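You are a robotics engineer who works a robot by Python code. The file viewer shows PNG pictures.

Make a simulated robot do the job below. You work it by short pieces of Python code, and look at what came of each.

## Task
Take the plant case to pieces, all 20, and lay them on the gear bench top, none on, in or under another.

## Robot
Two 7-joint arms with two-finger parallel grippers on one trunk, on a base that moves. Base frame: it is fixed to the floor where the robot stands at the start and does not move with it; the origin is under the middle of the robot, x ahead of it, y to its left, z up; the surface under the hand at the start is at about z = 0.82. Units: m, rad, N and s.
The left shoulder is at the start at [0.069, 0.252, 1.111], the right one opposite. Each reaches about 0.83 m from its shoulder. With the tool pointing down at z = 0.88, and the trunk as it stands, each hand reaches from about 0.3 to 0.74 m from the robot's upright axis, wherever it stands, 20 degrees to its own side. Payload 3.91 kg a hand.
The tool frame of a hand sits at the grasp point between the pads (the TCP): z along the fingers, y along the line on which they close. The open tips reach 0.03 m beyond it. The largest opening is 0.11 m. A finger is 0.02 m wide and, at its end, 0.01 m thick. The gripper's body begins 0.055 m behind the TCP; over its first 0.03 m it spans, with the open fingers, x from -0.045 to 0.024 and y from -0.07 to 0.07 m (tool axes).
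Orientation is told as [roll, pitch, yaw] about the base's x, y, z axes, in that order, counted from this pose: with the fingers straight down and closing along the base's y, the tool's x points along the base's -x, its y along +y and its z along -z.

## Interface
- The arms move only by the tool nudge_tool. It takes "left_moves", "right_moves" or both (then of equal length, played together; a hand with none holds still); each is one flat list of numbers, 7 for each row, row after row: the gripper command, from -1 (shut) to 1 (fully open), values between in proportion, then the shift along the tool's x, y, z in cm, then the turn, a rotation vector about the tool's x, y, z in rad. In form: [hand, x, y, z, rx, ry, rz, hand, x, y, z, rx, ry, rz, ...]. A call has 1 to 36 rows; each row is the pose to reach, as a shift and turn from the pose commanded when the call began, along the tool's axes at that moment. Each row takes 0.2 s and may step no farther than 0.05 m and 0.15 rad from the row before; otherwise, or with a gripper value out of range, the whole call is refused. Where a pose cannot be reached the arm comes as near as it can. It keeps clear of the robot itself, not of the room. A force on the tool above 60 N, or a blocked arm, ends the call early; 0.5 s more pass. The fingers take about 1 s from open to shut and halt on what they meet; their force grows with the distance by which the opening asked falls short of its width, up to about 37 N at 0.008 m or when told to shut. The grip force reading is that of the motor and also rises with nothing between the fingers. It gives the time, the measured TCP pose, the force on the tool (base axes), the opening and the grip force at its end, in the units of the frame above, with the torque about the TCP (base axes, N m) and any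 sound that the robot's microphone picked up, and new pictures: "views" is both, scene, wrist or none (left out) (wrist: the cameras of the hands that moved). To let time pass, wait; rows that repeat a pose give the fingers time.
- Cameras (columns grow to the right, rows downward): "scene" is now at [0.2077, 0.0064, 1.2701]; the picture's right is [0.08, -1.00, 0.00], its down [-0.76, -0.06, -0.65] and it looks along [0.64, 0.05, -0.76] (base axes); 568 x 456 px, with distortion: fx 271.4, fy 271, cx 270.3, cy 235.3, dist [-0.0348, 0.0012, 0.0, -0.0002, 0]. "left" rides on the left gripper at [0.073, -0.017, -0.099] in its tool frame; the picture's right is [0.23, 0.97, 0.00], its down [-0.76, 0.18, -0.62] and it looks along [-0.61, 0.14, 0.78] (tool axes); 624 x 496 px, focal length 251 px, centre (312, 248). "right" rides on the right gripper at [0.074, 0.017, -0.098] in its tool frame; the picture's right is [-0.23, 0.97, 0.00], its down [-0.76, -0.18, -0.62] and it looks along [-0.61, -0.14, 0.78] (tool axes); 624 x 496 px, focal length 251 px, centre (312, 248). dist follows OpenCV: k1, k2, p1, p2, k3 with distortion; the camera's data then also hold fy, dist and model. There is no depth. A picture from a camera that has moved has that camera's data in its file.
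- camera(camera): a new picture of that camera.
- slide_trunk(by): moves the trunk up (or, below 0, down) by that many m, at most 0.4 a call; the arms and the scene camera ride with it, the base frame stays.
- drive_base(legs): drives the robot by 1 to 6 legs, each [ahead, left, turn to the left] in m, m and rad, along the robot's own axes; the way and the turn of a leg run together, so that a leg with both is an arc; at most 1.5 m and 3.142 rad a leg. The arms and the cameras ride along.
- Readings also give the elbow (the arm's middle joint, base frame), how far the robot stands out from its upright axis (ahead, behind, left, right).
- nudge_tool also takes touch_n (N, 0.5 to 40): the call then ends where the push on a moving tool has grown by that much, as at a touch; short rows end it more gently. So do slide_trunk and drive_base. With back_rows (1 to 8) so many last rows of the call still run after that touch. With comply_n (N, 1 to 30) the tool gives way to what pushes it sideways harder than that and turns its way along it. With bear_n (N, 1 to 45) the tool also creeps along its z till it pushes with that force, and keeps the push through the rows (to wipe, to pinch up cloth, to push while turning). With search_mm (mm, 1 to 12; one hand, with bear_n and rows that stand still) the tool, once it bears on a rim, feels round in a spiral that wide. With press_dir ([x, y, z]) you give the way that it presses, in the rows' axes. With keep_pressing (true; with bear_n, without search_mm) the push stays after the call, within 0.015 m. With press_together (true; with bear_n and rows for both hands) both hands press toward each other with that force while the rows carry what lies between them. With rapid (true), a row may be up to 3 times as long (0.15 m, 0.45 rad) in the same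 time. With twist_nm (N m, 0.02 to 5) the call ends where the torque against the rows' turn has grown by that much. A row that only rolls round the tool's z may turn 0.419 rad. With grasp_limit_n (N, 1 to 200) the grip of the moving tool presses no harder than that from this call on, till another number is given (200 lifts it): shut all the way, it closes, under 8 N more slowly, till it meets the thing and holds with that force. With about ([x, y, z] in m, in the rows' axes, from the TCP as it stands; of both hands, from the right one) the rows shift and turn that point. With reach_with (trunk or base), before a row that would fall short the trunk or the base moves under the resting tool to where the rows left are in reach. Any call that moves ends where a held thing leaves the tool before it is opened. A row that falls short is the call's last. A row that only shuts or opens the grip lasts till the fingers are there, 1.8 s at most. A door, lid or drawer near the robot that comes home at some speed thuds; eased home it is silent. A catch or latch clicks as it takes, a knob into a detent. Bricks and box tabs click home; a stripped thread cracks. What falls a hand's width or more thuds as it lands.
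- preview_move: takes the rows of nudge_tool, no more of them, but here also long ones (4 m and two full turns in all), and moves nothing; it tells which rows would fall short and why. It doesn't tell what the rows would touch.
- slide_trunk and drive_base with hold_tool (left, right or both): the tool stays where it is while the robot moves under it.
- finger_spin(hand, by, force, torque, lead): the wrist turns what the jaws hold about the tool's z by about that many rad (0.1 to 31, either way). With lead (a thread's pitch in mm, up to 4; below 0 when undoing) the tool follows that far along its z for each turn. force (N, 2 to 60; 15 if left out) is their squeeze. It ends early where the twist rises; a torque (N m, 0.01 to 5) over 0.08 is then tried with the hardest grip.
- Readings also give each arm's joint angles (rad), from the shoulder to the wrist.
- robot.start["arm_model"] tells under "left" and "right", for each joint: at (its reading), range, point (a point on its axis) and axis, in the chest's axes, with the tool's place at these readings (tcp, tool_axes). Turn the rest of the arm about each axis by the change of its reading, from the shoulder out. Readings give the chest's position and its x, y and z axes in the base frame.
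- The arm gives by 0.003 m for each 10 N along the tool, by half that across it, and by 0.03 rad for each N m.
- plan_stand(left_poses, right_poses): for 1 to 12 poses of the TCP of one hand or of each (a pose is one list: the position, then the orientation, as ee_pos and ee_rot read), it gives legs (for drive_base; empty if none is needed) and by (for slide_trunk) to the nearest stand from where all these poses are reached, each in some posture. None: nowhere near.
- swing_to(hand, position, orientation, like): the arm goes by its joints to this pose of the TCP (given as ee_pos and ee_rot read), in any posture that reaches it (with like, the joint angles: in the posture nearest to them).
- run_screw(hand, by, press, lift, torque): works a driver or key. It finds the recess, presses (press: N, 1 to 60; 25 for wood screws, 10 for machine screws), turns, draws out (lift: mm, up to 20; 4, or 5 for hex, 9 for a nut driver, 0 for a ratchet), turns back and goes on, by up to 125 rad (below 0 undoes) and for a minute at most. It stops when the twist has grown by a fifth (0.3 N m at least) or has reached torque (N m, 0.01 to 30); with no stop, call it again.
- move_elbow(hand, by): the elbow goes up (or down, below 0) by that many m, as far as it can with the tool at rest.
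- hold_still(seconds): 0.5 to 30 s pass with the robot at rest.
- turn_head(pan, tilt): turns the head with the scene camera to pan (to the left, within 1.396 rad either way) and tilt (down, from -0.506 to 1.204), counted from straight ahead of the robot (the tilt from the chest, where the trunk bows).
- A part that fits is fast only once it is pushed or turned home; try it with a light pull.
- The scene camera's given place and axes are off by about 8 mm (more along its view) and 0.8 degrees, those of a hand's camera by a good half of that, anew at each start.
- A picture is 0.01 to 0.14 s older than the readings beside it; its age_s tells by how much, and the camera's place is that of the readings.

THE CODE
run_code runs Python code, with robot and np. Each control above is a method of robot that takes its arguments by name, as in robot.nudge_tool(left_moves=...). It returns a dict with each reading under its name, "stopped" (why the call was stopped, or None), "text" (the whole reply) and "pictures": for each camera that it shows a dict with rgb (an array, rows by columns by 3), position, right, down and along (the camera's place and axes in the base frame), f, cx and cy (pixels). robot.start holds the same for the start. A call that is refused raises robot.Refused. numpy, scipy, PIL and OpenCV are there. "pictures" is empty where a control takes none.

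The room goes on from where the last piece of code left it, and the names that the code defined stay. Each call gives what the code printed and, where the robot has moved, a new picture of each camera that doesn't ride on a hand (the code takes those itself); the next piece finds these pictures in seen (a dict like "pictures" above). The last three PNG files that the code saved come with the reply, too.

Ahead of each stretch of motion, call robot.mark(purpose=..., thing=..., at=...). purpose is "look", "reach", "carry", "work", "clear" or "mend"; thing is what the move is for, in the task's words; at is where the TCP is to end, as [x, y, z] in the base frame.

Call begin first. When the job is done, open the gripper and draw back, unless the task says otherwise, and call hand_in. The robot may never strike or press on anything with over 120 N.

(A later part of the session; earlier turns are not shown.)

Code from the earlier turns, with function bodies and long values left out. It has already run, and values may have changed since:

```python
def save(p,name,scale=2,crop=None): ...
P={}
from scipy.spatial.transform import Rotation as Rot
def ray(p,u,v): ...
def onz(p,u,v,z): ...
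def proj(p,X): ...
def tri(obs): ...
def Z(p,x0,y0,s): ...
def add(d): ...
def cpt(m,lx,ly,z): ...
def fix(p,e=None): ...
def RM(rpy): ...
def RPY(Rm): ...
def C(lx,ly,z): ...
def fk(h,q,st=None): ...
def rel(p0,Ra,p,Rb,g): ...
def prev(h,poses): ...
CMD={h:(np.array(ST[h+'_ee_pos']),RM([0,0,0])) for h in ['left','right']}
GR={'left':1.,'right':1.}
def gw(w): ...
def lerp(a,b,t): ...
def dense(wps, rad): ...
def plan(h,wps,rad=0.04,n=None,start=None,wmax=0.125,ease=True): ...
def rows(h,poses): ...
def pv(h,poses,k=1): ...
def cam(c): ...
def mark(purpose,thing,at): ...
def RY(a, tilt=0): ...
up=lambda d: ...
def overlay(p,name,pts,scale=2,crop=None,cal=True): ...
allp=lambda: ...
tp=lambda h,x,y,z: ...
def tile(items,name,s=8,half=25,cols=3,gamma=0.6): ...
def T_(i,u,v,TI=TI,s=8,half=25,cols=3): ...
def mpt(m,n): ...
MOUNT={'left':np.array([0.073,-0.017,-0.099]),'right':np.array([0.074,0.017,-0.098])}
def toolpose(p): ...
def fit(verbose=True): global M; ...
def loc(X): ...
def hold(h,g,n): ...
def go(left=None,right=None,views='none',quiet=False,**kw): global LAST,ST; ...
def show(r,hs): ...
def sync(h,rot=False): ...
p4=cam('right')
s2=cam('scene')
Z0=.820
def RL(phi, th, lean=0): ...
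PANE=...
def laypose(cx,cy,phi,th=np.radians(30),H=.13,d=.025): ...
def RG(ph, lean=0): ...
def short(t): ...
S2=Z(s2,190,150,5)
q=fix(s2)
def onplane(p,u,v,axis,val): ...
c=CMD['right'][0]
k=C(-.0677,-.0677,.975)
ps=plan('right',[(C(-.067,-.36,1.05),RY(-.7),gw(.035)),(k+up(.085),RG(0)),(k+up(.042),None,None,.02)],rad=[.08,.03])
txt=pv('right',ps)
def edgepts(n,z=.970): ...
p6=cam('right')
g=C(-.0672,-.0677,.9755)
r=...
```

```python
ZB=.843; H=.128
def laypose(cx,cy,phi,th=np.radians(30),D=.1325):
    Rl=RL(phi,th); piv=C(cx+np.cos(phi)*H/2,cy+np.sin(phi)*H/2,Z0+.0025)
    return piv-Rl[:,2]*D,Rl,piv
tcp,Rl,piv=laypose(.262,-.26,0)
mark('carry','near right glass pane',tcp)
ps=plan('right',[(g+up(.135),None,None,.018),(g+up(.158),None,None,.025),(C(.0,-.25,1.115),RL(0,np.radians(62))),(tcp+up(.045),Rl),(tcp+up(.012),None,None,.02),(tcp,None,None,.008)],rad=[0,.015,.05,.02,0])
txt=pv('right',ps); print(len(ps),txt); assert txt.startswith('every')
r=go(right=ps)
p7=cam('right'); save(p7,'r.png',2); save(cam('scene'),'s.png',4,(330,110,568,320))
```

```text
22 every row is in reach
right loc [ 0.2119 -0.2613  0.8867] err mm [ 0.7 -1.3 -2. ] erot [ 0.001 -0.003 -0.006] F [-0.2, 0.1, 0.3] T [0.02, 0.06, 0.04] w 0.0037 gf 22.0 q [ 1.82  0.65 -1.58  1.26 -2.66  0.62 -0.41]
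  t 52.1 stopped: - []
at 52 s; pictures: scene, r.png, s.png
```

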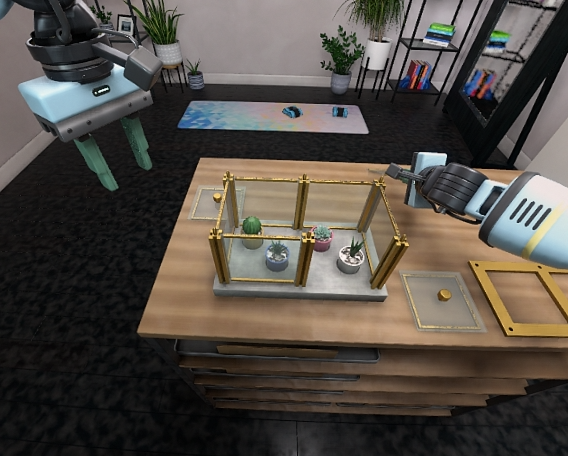

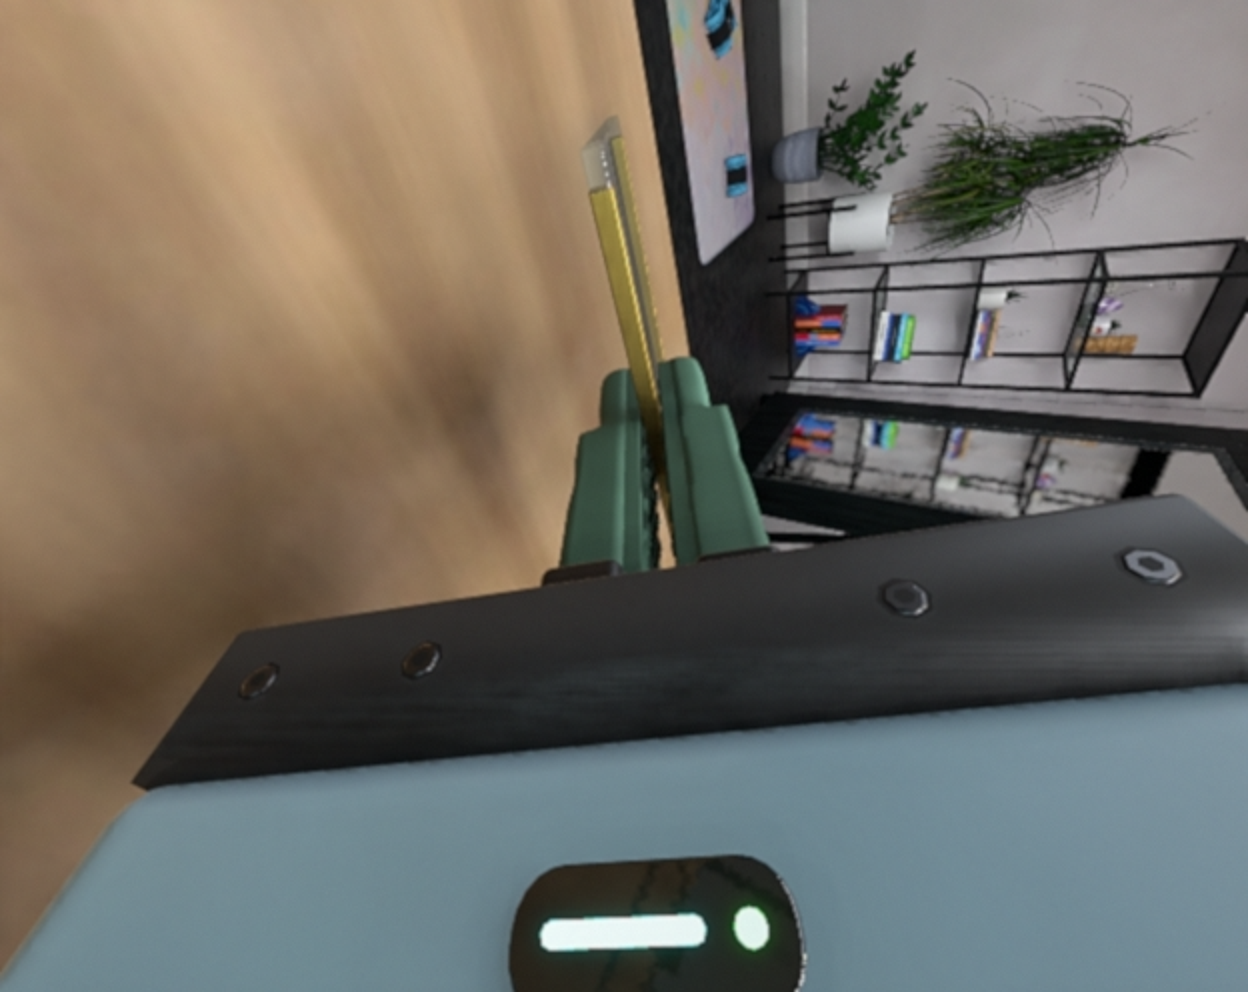

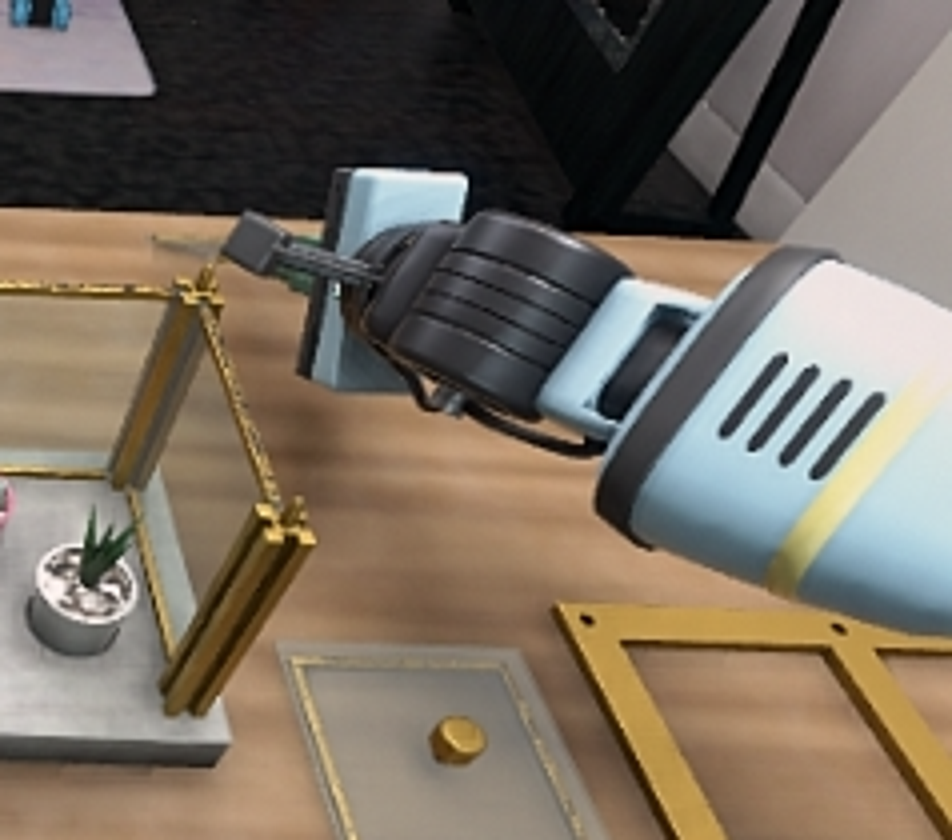

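```python
mark('carry','near right glass pane',tcp)
ws=[.015,.03,.05,.07,.085,.091]
r=go(right=[(tcp,Rl,gw(w)) for w in ws])
p8=cam('right'); save(p8,'r.png',2); save(cam('scene'),'s.png',4,(330,110,568,320))
```

```text
right loc [ 0.2114 -0.2612  0.8863] err mm [ 0.2 -1.2 -2.4] erot [ 0.001  0.001 -0.007] F [0.5, -0.8, -0.1] T [0.01, 0.01, 0.0] w 0.0908 gf 0.5 q [ 1.82  0.65 -1.58  1.26 -2.66  0.62 -0.41]
  t 54.7 stopped: - []
at 55 s; pictures: scene, r.png, s.png
```

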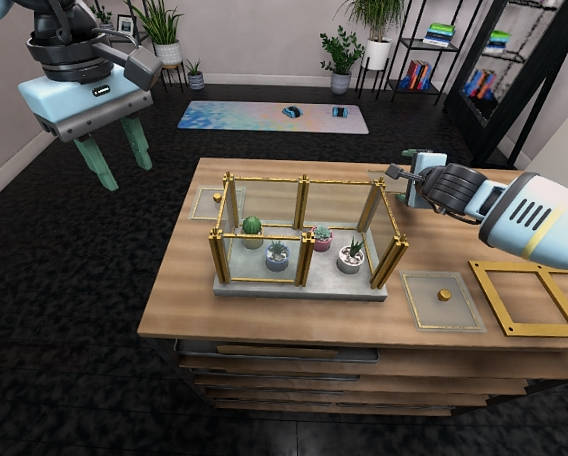

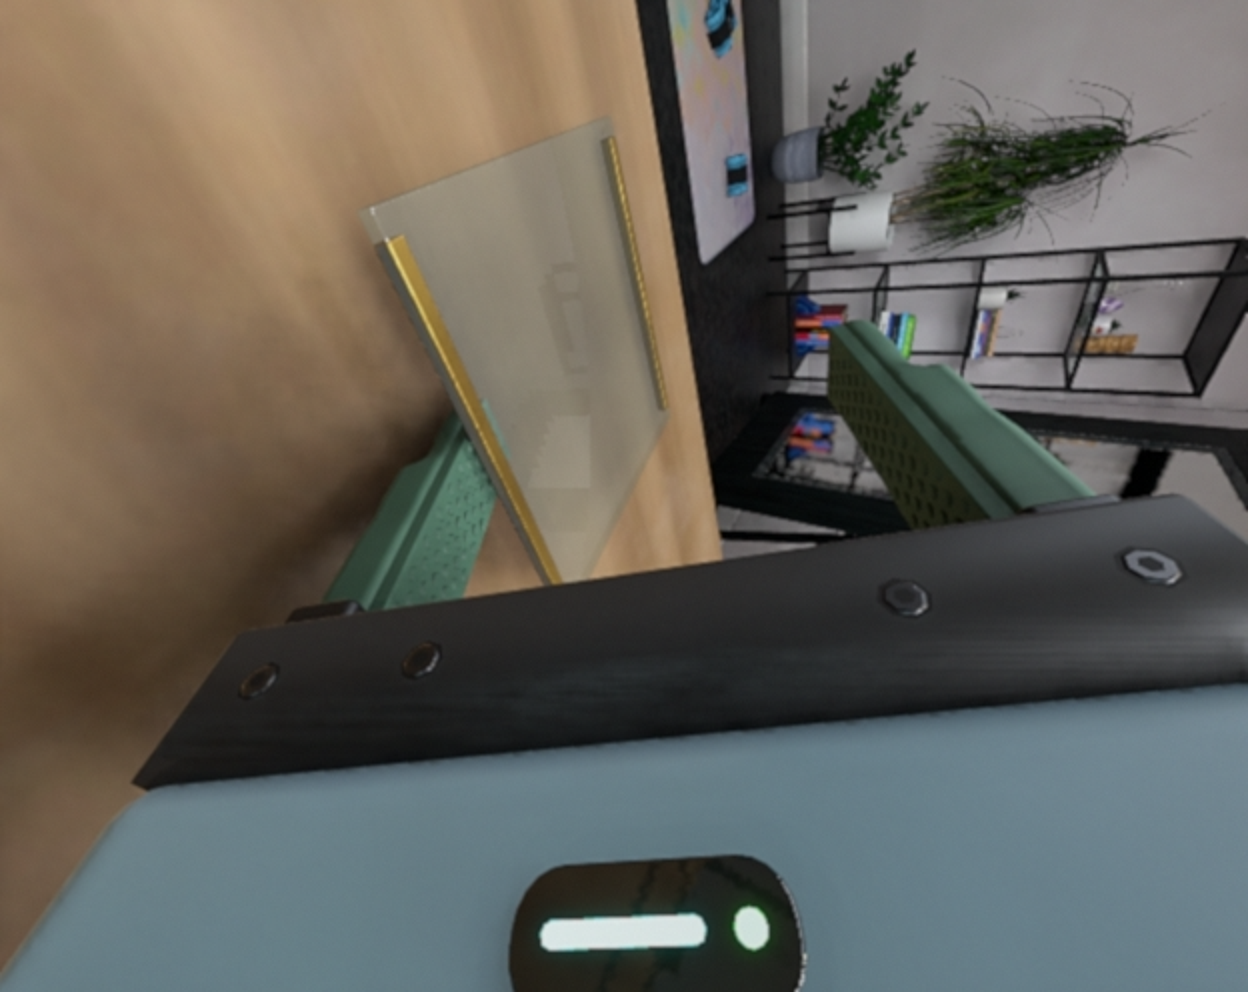

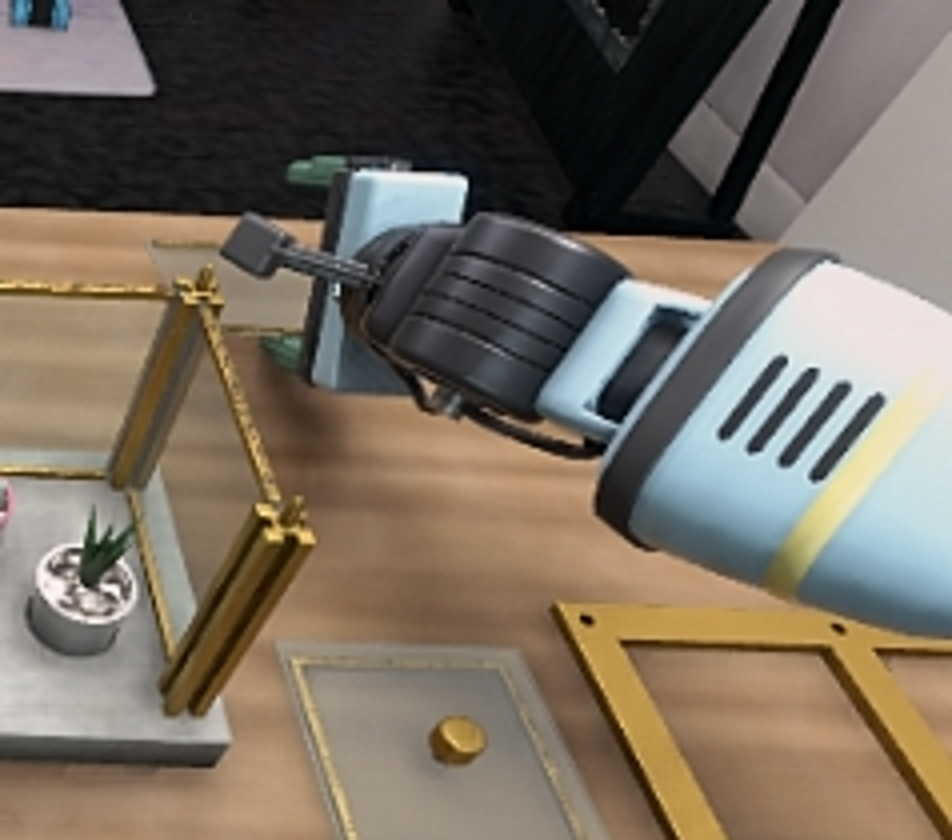

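```python
def slideout(tcp,Rl,phi,w,th2=np.radians(45),back=.02):
    a=np.array([0,-(w/2+.011),.031]); tip=tcp+Rl@a
    dirn=np.array([np.cos(phi+M['yaw']),np.sin(phi+M['yaw']),0]); th=np.arcsin(-Rl[2,2])
    out=[]
    for f,b in [(.25,.1),(.55,.3),(.85,.55),(1,.8),(1,1.0)]:
        Ri=RL(phi,th+(th2-th)*f); out.append((tip-dirn*back*b-Ri@a,Ri,gw(w)))
    return out
ps=slideout(tcp,Rl,0,.091)
e=ps[-1][0]+np.array([-.02,0,.04])
mark('clear','near right glass pane',e)
ps+=plan('right',[(e,None,None,.02)],start=ps[-1])
txt=pv('right',ps); print(len(ps),txt); assert txt.startswith('every')
r=go(right=ps)
p9=cam('right'); save(p9,'r.png',2); save(cam('scene'),'s.png',4,(330,110,568,320))
```

```text
9 every row is in reach
right loc [ 0.1865 -0.2592  0.9256] err mm [-1.4 -0.3 -0.6] erot [0.001 0.004 0.   ] F [-0.2, 1.0, -0.1] T [0.0, 0.0, 0.01] w 0.0908 gf 0.2 q [ 2.03  0.67 -1.69  1.31 -2.12  0.82 -0.73]
  t 56.9 stopped: - []
at 57 s; pictures: scene, r.png, s.png
```

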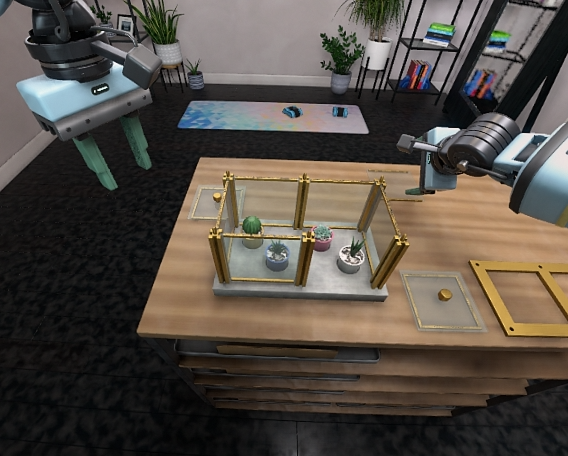

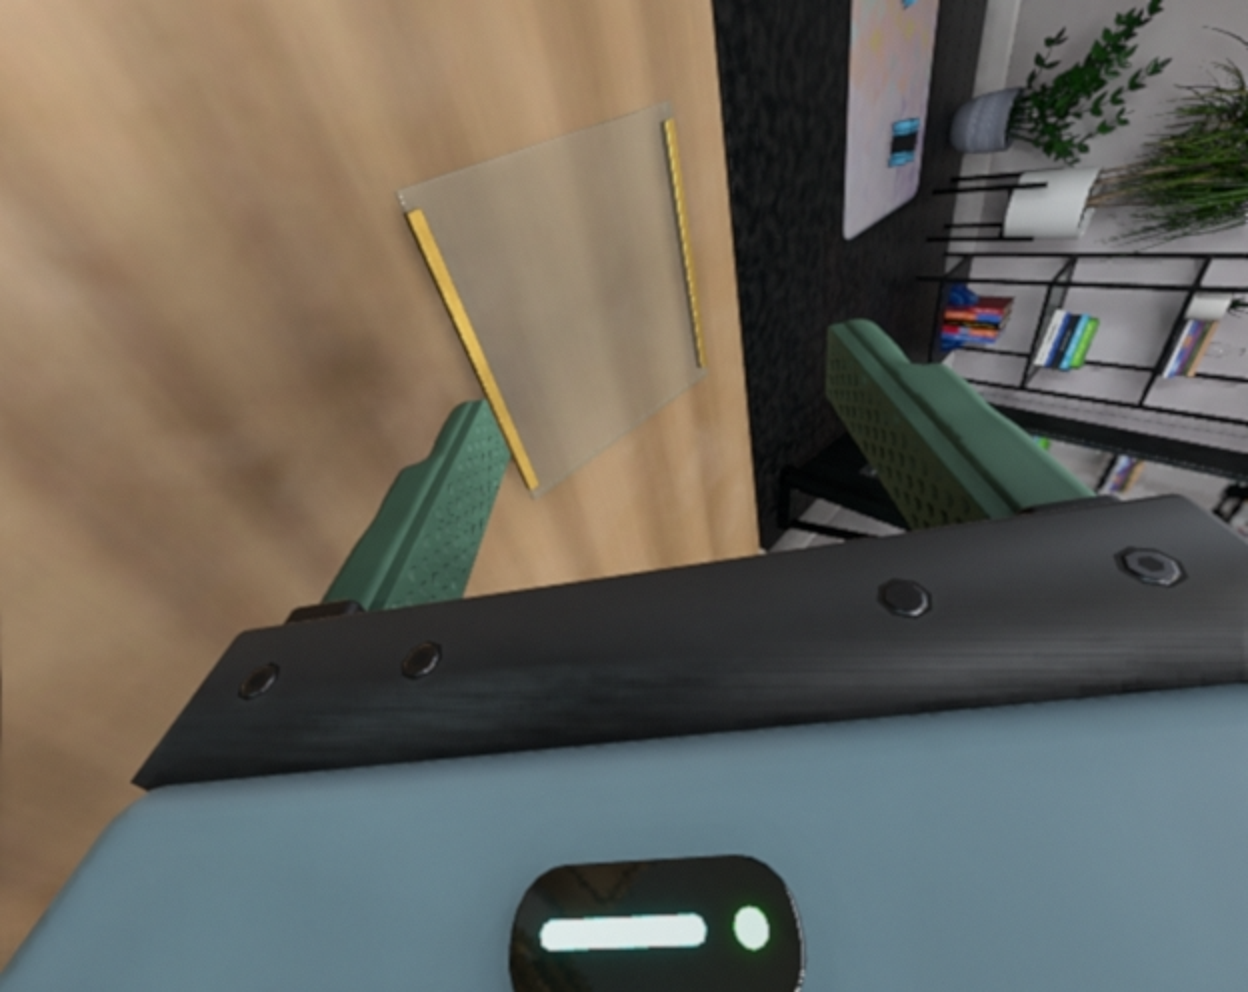

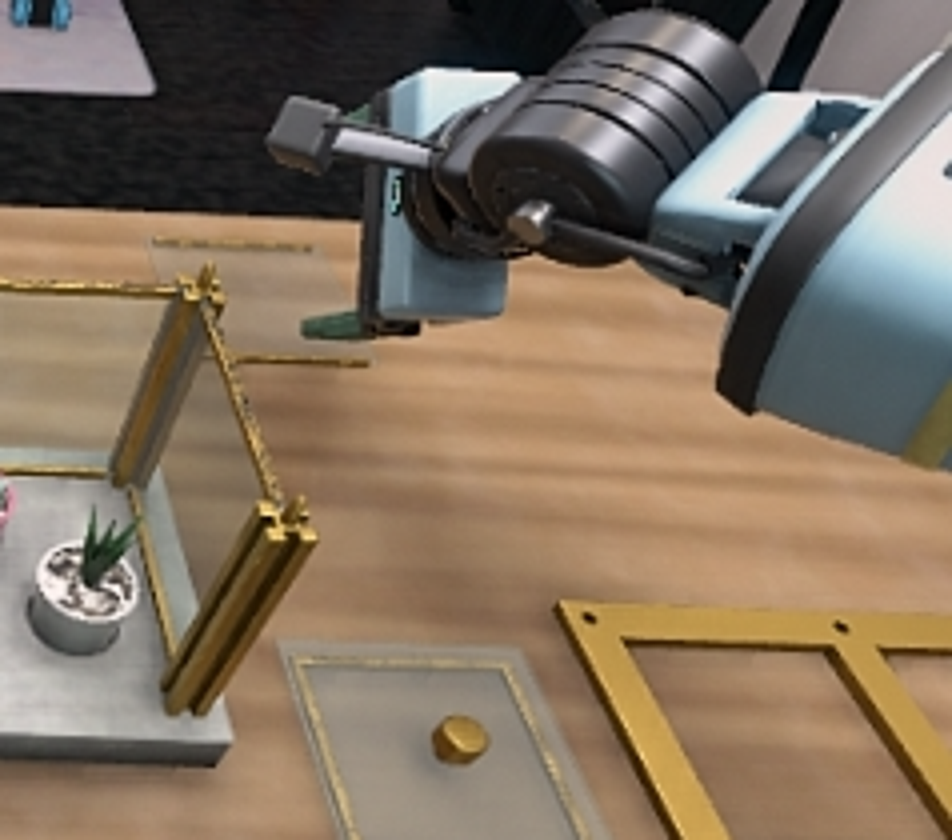

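```python
A=Z(p9,0,0,2); print([np.round(loc(onz(fix(p9),*A(*uv)[1:],.823)),3) for uv in [(398,193),(668,102),(707,372),(535,499)]])
def ok(h,ps):
    for i in range(0,1):
        txt=pv(h,ps)
        if not txt.startswith('every'): print('PREVIEW',txt); return False
    return True
def pane_plan(gl,ph,lean,cell,th=30,th2=45,via=(.03,-.24,1.045),Ri=None):
    g=C(gl[0],gl[1],.9755); Rg=RG(ph,lean); cx,cy,phi=cell
    reach=plan('right',[(C(*via),Ri if Ri is not None else RL(ph*.4,np.radians(75)),gw(.035)),(g+up(.075),Rg,gw(.03)),(g+up(.03),None,None,.03),(g,None,gw(.025),.018)],rad=[.05,.03,0])
    tcp,Rl,piv=laypose(cx,cy,phi,np.radians(th))
    carry=plan('right',[(g+up(.135),None,None,.018),(g+up(.158),None,None,.025),(C(max(gl[0],0)*.7,-.26,1.12),RL(ph*.35,np.radians(66))),(tcp+up(.045),Rl),(tcp+up(.012),None,None,.02),(tcp,None,None,.008)],rad=[0,.015,.05,.02,0],start=(g,Rg,-1))
    w=2*((tcp[2]-.002-.031*np.sin(np.radians(th))-Z0-.002)/np.cos(np.radians(th))-.0111)
    lay=[(tcp,Rl,gw(w*f)) for f in (.16,.33,.55,.77,.93,1)]
    so=slideout(tcp,Rl,phi,w,np.radians(th2)); e=so[-1][0]+np.array([-.025,0,.04])
    so+=plan('right',[(e,None,None,.02)],start=so[-1])
    return dict(g=g,Rg=Rg,reach=reach,carry=carry,lay=lay,so=so,tcp=tcp,e=e,w=w)
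def pane_check(pl):
    return ok('right',pl['reach']+pl['carry'][:10]) & ok('right',pl['reach'][::2]+pl['carry']+pl['so'])
def pane_grip(name,pl):
    mark('reach',name,pl['g'])
    r=go(right=pl['reach']+[(pl['g'],pl['Rg'],-1)],grasp_limit_n=25)
    return not r['bad'] and 0.002<r['right_width']<0.006 and np.hypot(*r['right_ft_force'][:2])<5
def pane_lay(name,pl):
    mark('carry',name,pl['tcp'])
    r=go(right=pl['carry'])
    if r['bad'] or not 0.002<r['right_width']<0.006 or abs(r['right_ft_force'][2])>6: return False
    r=go(right=pl['lay'])
    if r['bad']: return False
    mark('clear',name,pl['e'])
    r=go(right=pl['so']); save(cam('right'),'r.png',1.5)
    return not r['bad']
pl=pane_plan((.0677,-.0677),0,0,(.26,-.41,0),th2=42)
print(pl['w'],[len(pl[k]) for k in ('reach','carry','so')])
if pane_check(pl) and pane_grip('far right glass pane',pl): print(pane_lay('far right glass pane',pl))
```

```text
[array([ 0.197, -0.202,  0.823]), array([ 0.32 , -0.201,  0.823]), array([ 0.32 , -0.322,  0.823]), array([ 0.198, -0.323,  0.823])]
0.09153800303035631 [13, 25, 9]
right loc [ 0.0701 -0.0669  0.9741] err mm [ 2.3  0.9 -1.4] erot [ 0.001  0.004 -0.001] F [-0.2, 0.3, 0.3] T [-0.03, -0.01, 0.0] w 0.0035 gf 19.9 q [ 2.18  0.25 -1.65  1.13 -1.44  1.58 -0.74]
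  t 61.0 stopped: - []
right loc [ 0.2118 -0.4102  0.8858] err mm [ 2.6 -0.1 -2.9] erot [-0.001  0.003 -0.002] F [0.1, 0.2, -1.3] T [-0.02, 0.08, -0.05] w 0.0036 gf 23.5 q [ 1.85  0.8  -1.63  1.03 -2.13  0.31 -0.96]
  t 66.4 stopped: - []
right loc [ 0.2106 -0.4109  0.8891] err mm [ 1.4 -0.8  0.4] erot [-0.001  0.003 -0.002] F [-0.8, -0.5, -0.4] T [0.0, -0.01, -0.03] w 0.0915 gf 0.4 q [ 1.85  0.8  -1.63  1.03 -2.13  0.31 -0.96]
  t 69.0 stopped: - []
right loc [ 0.1767 -0.4098  0.9261] err mm [-1.  -1.2 -0.9] erot [ 0.    -0.001 -0.004] F [-0.4, 0.3, -0.9] T [-0.03, 0.0, 0.01] w 0.0915 gf 0.0 q [ 2.03  0.88 -1.74  1.18 -1.86  0.58 -1.11]
  t 71.3 stopped: - []
True
at 71 s; pictures: scene, r.png
```

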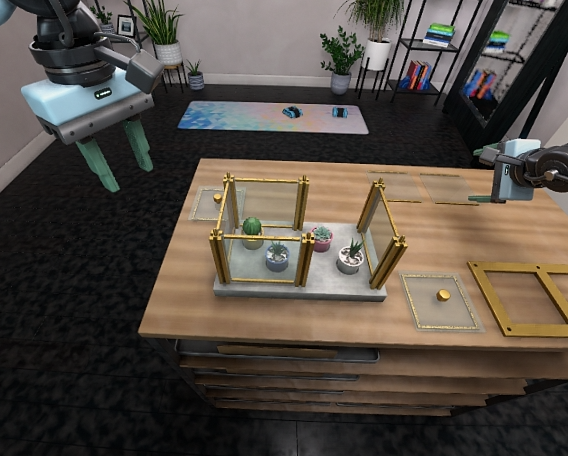

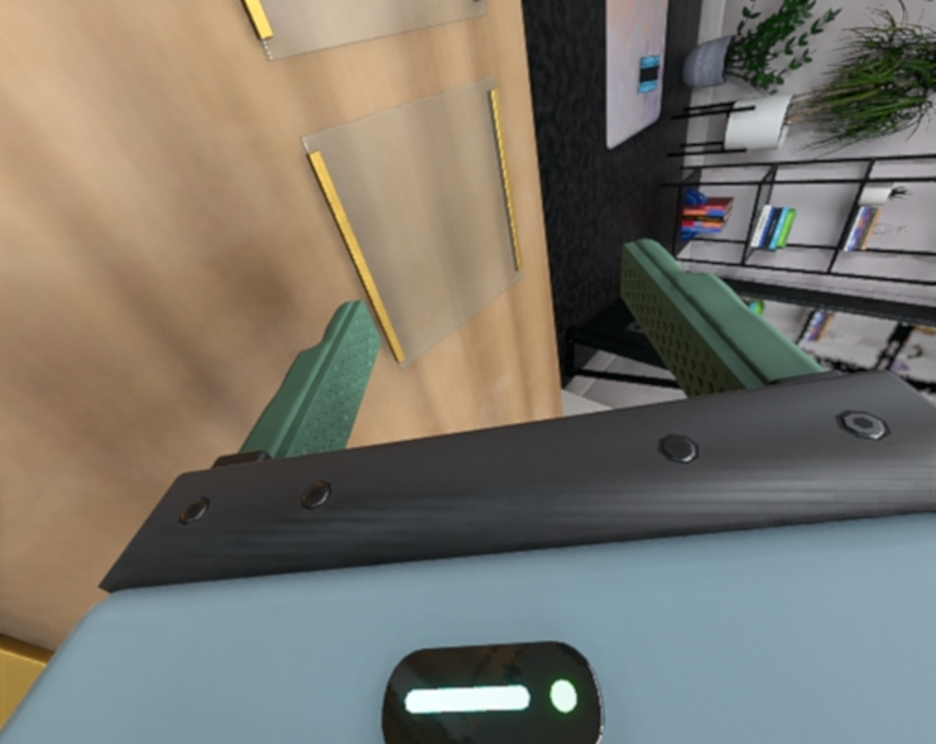

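```python
A=Z(P['right'],0,0,1.5); print([np.round(loc(onz(fix(P['right']),*A(*uv)[1:],.823)),3) for uv in [(303,138),(492,78),(522,272),(403,368)]])
H=.125
good=False
for ph in (-np.pi/2,np.pi/2):
  for cell,th,th2 in [((.245,-.565,-.12),28,36),((.243,-.565,-.15),27,33),((.24,-.555,0),27,30)]:
    pl=pane_plan((0,-.1354),ph,0,cell,th=th,th2=th2,via=(.05,-.3,1.03))
    print(ph,cell,[len(pl[k]) for k in ('reach','carry','so')])
    if pane_check(pl): good=True;break
  if good: break
if good and pane_grip('right end glass pane',pl): print(pane_lay('right end glass pane',pl))
```

```text
[array([ 0.197, -0.35 ,  0.823]), array([ 0.319, -0.351,  0.823]), array([ 0.319, -0.469,  0.823]), array([ 0.197, -0.472,  0.823])]
-1.5707963267948966 (0.245, -0.565, -0.12) [19, 31, 9]
right loc [ 0.001  -0.1354  0.9741] err mm [ 1.   0.1 -1.4] erot [-0.     0.005  0.002] F [-0.1, -1.9, 0.2] T [0.0, -0.04, 0.04] w 0.0039 gf 22.1 q [ 2.24  0.55 -1.69  1.57 -1.42  1.55  0.96]
  t 77.1 stopped: - []
right loc [ 0.1894 -0.5614  0.8826] err mm [-1.4 -3.  -2.1] erot [-0.003  0.004 -0.005] F [-0.8, -0.5, 0.3] T [0.02, 0.05, 0.01] w 0.0039 gf 20.7 q [ 1.73  0.8  -1.41  0.61 -1.23  0.29 -2.04]
  t 83.9 stopped: - []
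right loc [ 0.1885 -0.5619  0.8825] err mm [-2.3 -3.5 -2.2] erot [-0.003  0.004 -0.005] F [-0.6, -0.2, -1.0] T [0.04, -0.01, -0.02] w 0.0826 gf 0.1 q [ 1.73  0.81 -1.41  0.61 -1.23  0.29 -2.03]
  t 86.2 stopped: - []
right loc [ 0.1541 -0.5558  0.9235] err mm [-0.3 -0.1 -1. ] erot [ 0.002  0.001 -0.003] F [-0.3, -0.1, -0.8] T [0.0, 0.01, 0.02] w 0.0826 gf 0.0 q [ 1.96  0.99 -1.71  0.94 -1.52  0.42 -1.52]
  t 88.5 stopped: - []
True
at 88 s; pictures: scene, r.png
```

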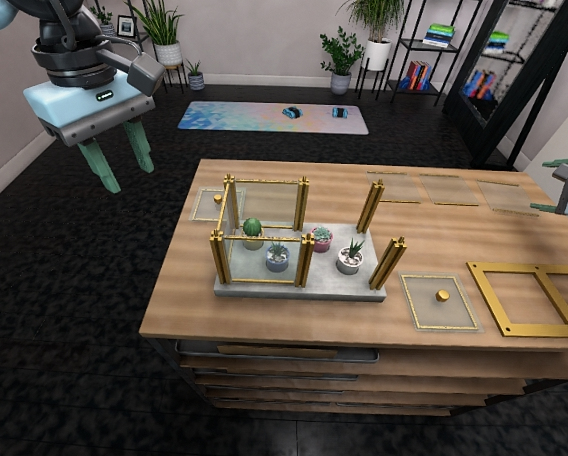

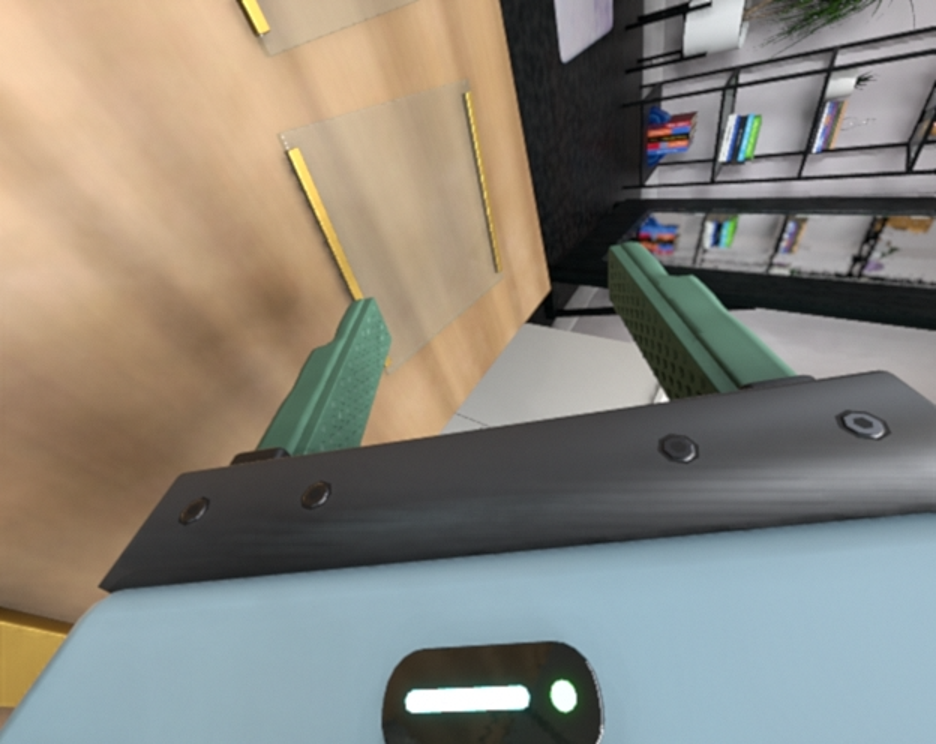

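```python
A=Z(P['right'],0,0,1.5); print([np.round(loc(onz(fix(P['right']),*A(*uv)[1:],.823)),3) for uv in [(280,135),(468,82),(503,275),(390,372)]], loc(onz(fix(P['right']),*A(551,290)[1:],.82)), loc(onz(fix(P['right']),*A(53,656)[1:],.828)))
def slideout(tcp,Rl,phi,w,th2=np.radians(45),back=.02):
    a=np.array([0,-(w/2+.011),.031]); tip=tcp+Rl@a
    dirn=np.array([np.cos(phi+M['yaw']),np.sin(phi+M['yaw']),0]); th=np.arcsin(-Rl[2,2])
    out=[]
    for f,b,z in [(.25,.05,0),(.55,.2,0),(.85,.45,0),(1,.75,.0005),(1,1.0,.002)]:
        Ri=RL(phi,th+(th2-th)*f); out.append((tip-dirn*back*b+up(z)-Ri@a,Ri,gw(w)))
    return out
pl=pane_plan((-.0677,.0677),0,0,(.097,-.575,-.06),th=32,th2=50,via=(.0,-.27,1.05))
print(pl['w'],[len(pl[k]) for k in ('reach','carry','so')],pane_check(pl))
```

```text
[array([ 0.183, -0.496,  0.823]), array([ 0.306, -0.513,  0.823]), array([ 0.291, -0.632,  0.823]), array([ 0.168, -0.616,  0.823])] [ 0.3571 -0.6942  0.82  ] [ 0.0073 -0.5898  0.828 ]
0.10111094322750702 [22, 30, 9] True
at 88 s; pictures: scene
```

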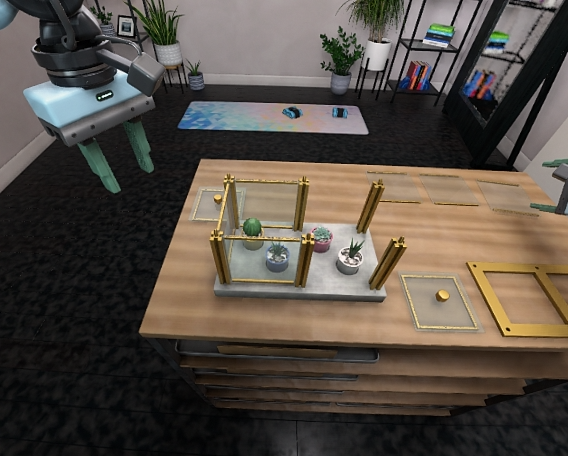

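```python
pl=pane_plan((-.0677,.0677),0,0,(.096,-.575,-.1),th=30,th2=50,via=(.0,-.27,1.05))
if pane_check(pl) and pane_grip('near left glass pane',pl): print(pane_lay('near left glass pane',pl))
```

```text
right loc [-0.0668  0.0666  0.9746] err mm [ 1.  -1.1 -0.9] erot [ 0.002  0.005 -0.003] F [0.0, 0.2, -0.4] T [0.01, -0.04, 0.04] w 0.0038 gf 22.3 q [ 2.32  0.1  -1.76  1.54 -1.3   1.42 -0.23]
  t 94.7 stopped: - []
right loc [ 0.0446 -0.5688  0.8891] err mm [0.5 1.  0.4] erot [0.002 0.005 0.   ] F [0.0, -0.7, -0.3] T [0.0, 0.03, 0.01] w 0.0038 gf 22.1 q [ 1.92  1.35 -1.82  1.42 -2.15  0.17 -0.91]
  t 101.1 stopped: - []
right loc [ 0.0443 -0.5706  0.8892] err mm [ 0.3 -0.8  0.5] erot [0.001 0.005 0.   ] F [-0.6, 0.2, 0.0] T [0.01, 0.02, 0.01] w 0.092 gf 0.5 q [ 1.92  1.35 -1.82  1.42 -2.15  0.18 -0.92]
  t 103.7 stopped: - []
right loc [ 0.0212 -0.5698  0.9243] err mm [ 0.2 -1.1 -2. ] erot [ 0.004 -0.002  0.001] F [0.0, 0.4, 0.4] T [0.02, -0.02, -0.02] w 0.092 gf 0.1 q [ 2.24  1.34 -1.98  1.4  -1.58  0.65 -1.43]
  t 105.8 stopped: - []
True
at 106 s; pictures: scene, r.png
```

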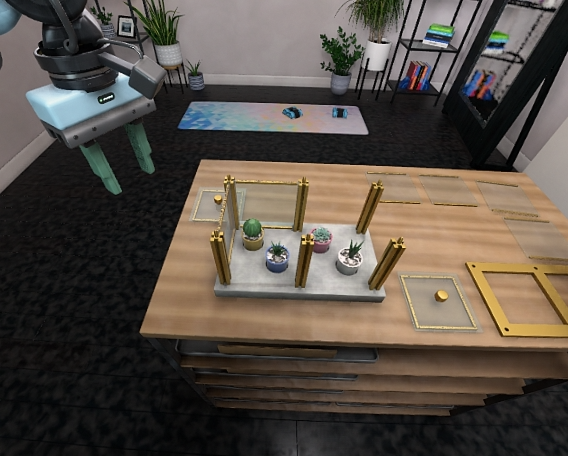

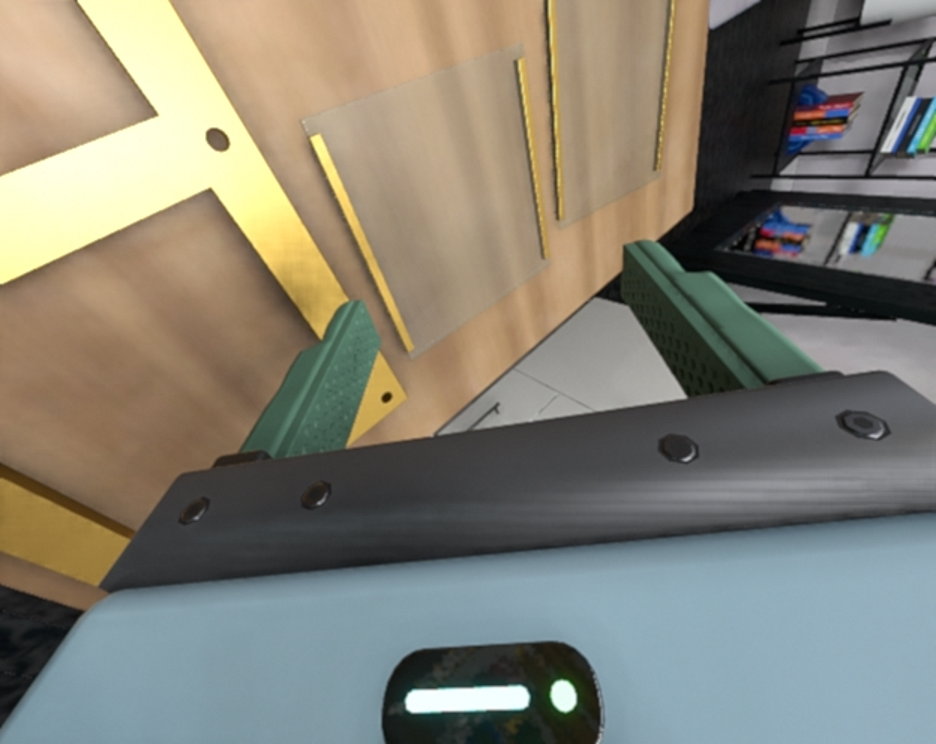

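```python
POST={'NR':(-.0677,-.1354),'NM':(-.0677,0),'NL':(-.0677,.1354),'FR':(.0677,-.1354),'FM':(.0677,0),'FL':(.0677,.1354)}
def locs(X):
    c,s=np.cos(M['yaw']),np.sin(M['yaw']); d=X[:,:2]-[M['cx'],M['cy']]; return np.c_[c*d[:,0]+s*d[:,1],-s*d[:,0]+c*d[:,1],X[:,2]]
def box(x,y,z,n=5):
    g=np.meshgrid(np.linspace(*x,n),np.linspace(*y,n),np.linspace(*z,n)); return np.c_[g[0].ravel(),g[1].ravel(),g[2].ravel()]
def handpts(h,w):
    m=MOUNT[h]; s=w/2
    return np.vstack([box((-.01,.01),(s,s+.011),(.012,.031),3),box((-.01,.01),(-s-.011,-s),(.012,.031),3),box((-.012,.012),(s,s+.019),(-.055,.012),5),box((-.012,.012),(-s-.019,-s),(-.055,.012),5),
      box((-.045,.024),(-max(.06,s+.02),max(.06,s+.02)),(-.11,-.055),8),box((-.05,.05),(-.045,.045),(-.24,-.11),6),box((m[0]-.02,m[0]+.03),(m[1]-.022,m[1]+.022),(m[2]-.035,m[2]+.012),4),box((.03,.08),(m[1]-.01,m[1]+.01),(-.14,-.1),4)])
def sdbox(L_,c,hs):
    d=np.abs(L_-c)-hs; return np.linalg.norm(np.maximum(d,0),axis=1)+np.minimum(d.max(1),0)
def clearance(ps,ptsf,obst,sub=3):
    best={}
    for i,(a,b) in enumerate(zip(ps[:-1],ps[1:])):
        for t in np.linspace(0,1,sub+1)[1:]:
            p,Rm,g=lerp(a,b,t); L_=locs(p+ptsf(max((g+1)*.055,.004))@Rm.T)
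            for n,(c,hs) in obst.items():
                d=sdbox(L_,np.array(c),np.array(hs)).min()
                if d<best.get(n,(9,))[0]: best[n]=(round(float(d),3),i+1)
    return dict(sorted(best.items(),key=lambda kv:kv[1])[:4])
def postob(ns): return {n:((POST[n][0],POST[n][1],.9),(.011,.011,.082)) for n in ns}
off=-.035
pl=pane_plan((.0677,.0677+off),0,0,(.112,-.42+off,0),th=30,th2=50,via=(.03,-.27,1.05))
# tool x points along +ly, so the pane's middle lies at x=-off
print(clearance(pl['carry'][9:],lambda w:box((-off-.062,-off+.062),(-.002,.002),(.005,.1325),12),postob(POST)))
print(clearance([CMD['right']+(GR['right'],)]+pl['reach'],lambda w:handpts('right',w),postob(POST)))
if pane_check(pl): print('reachable')
```

```text
{'FM': (0.015, 2), 'FR': (0.015, 3), 'FL': (0.05, 1), 'NM': (0.13, 1)}
{'FM': (0.01, 20), 'FR': (0.04, 13), 'FL': (0.08, 20), 'NM': (0.081, 20)}
reachable
at 106 s; pictures: scene
```

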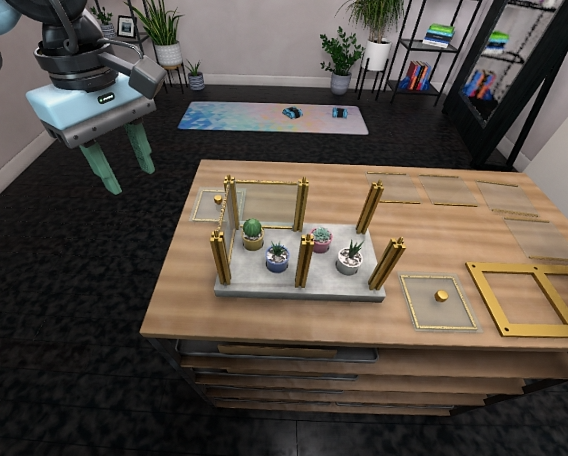

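```python
if pane_grip('far left glass pane',pl): print(pane_lay('far left glass pane',pl))
```

```text
right loc [0.0687 0.0308 0.9737] err mm [ 1.1 -1.9 -1.8] erot [-0.001 -0.    -0.003] F [-0.4, -0.3, -0.5] T [0.04, 0.06, 0.05] w 0.0036 gf 28.2 q [ 2.26 -0.04 -1.83  0.88 -1.25  1.5  -0.74]
  t 111.3 stopped: - []
right loc [ 0.0612 -0.4552  0.8873] err mm [ 1.4 -0.2 -1.4] erot [ 0.001  0.007 -0.004] F [0.4, 0.0, -1.3] T [-0.03, 0.02, 0.01] w 0.0036 gf 22.7 q [ 1.95  1.28 -1.85  1.66 -2.68  0.34 -0.38]
  t 117.1 stopped: - []
right loc [ 0.0613 -0.4546  0.8875] err mm [ 1.5  0.4 -1.2] erot [ 0.002 -0.002  0.   ] F [0.3, -0.5, -0.8] T [0.01, -0.03, 0.0] w 0.0917 gf 0.5 q [ 1.94  1.28 -1.83  1.66 -2.7   0.34 -0.36]
  t 119.2 stopped: - []
right loc [ 0.037  -0.4536  0.9265] err mm [0.2 0.  0.2] erot [-0.003  0.003 -0.002] F [0.2, 0.0, 0.3] T [0.01, 0.0, -0.03] w 0.0917 gf 0.1 q [ 2.35  1.26 -2.08  1.66 -1.83  0.69 -1.07]
  t 121.4 stopped: - []
True
at 121 s; pictures: scene, r.png
```

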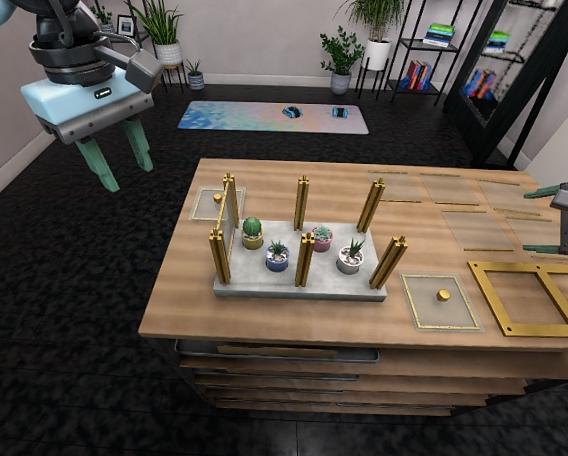

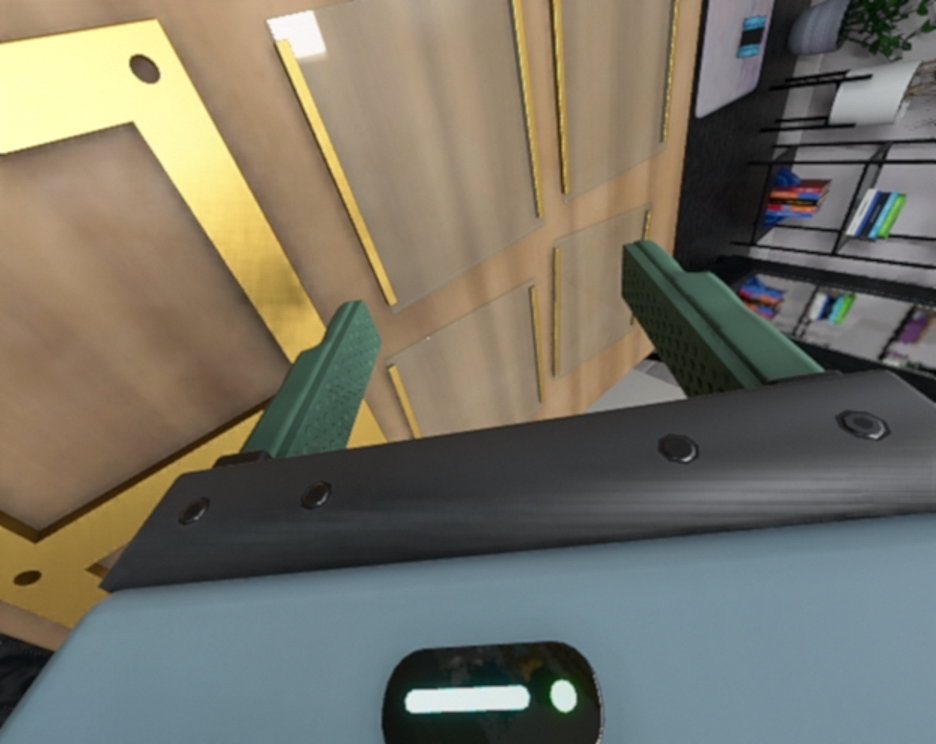

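```python
s3=cam('scene'); save(s3,'s.png',6,(195,165,415,310))
save(p4,'r.png',4,(170,40,480,215)); save(p6,'r2.png',4,(330,20,500,200))
```

```text
at 121 s; pictures: s.png, r.png, r2.png
```

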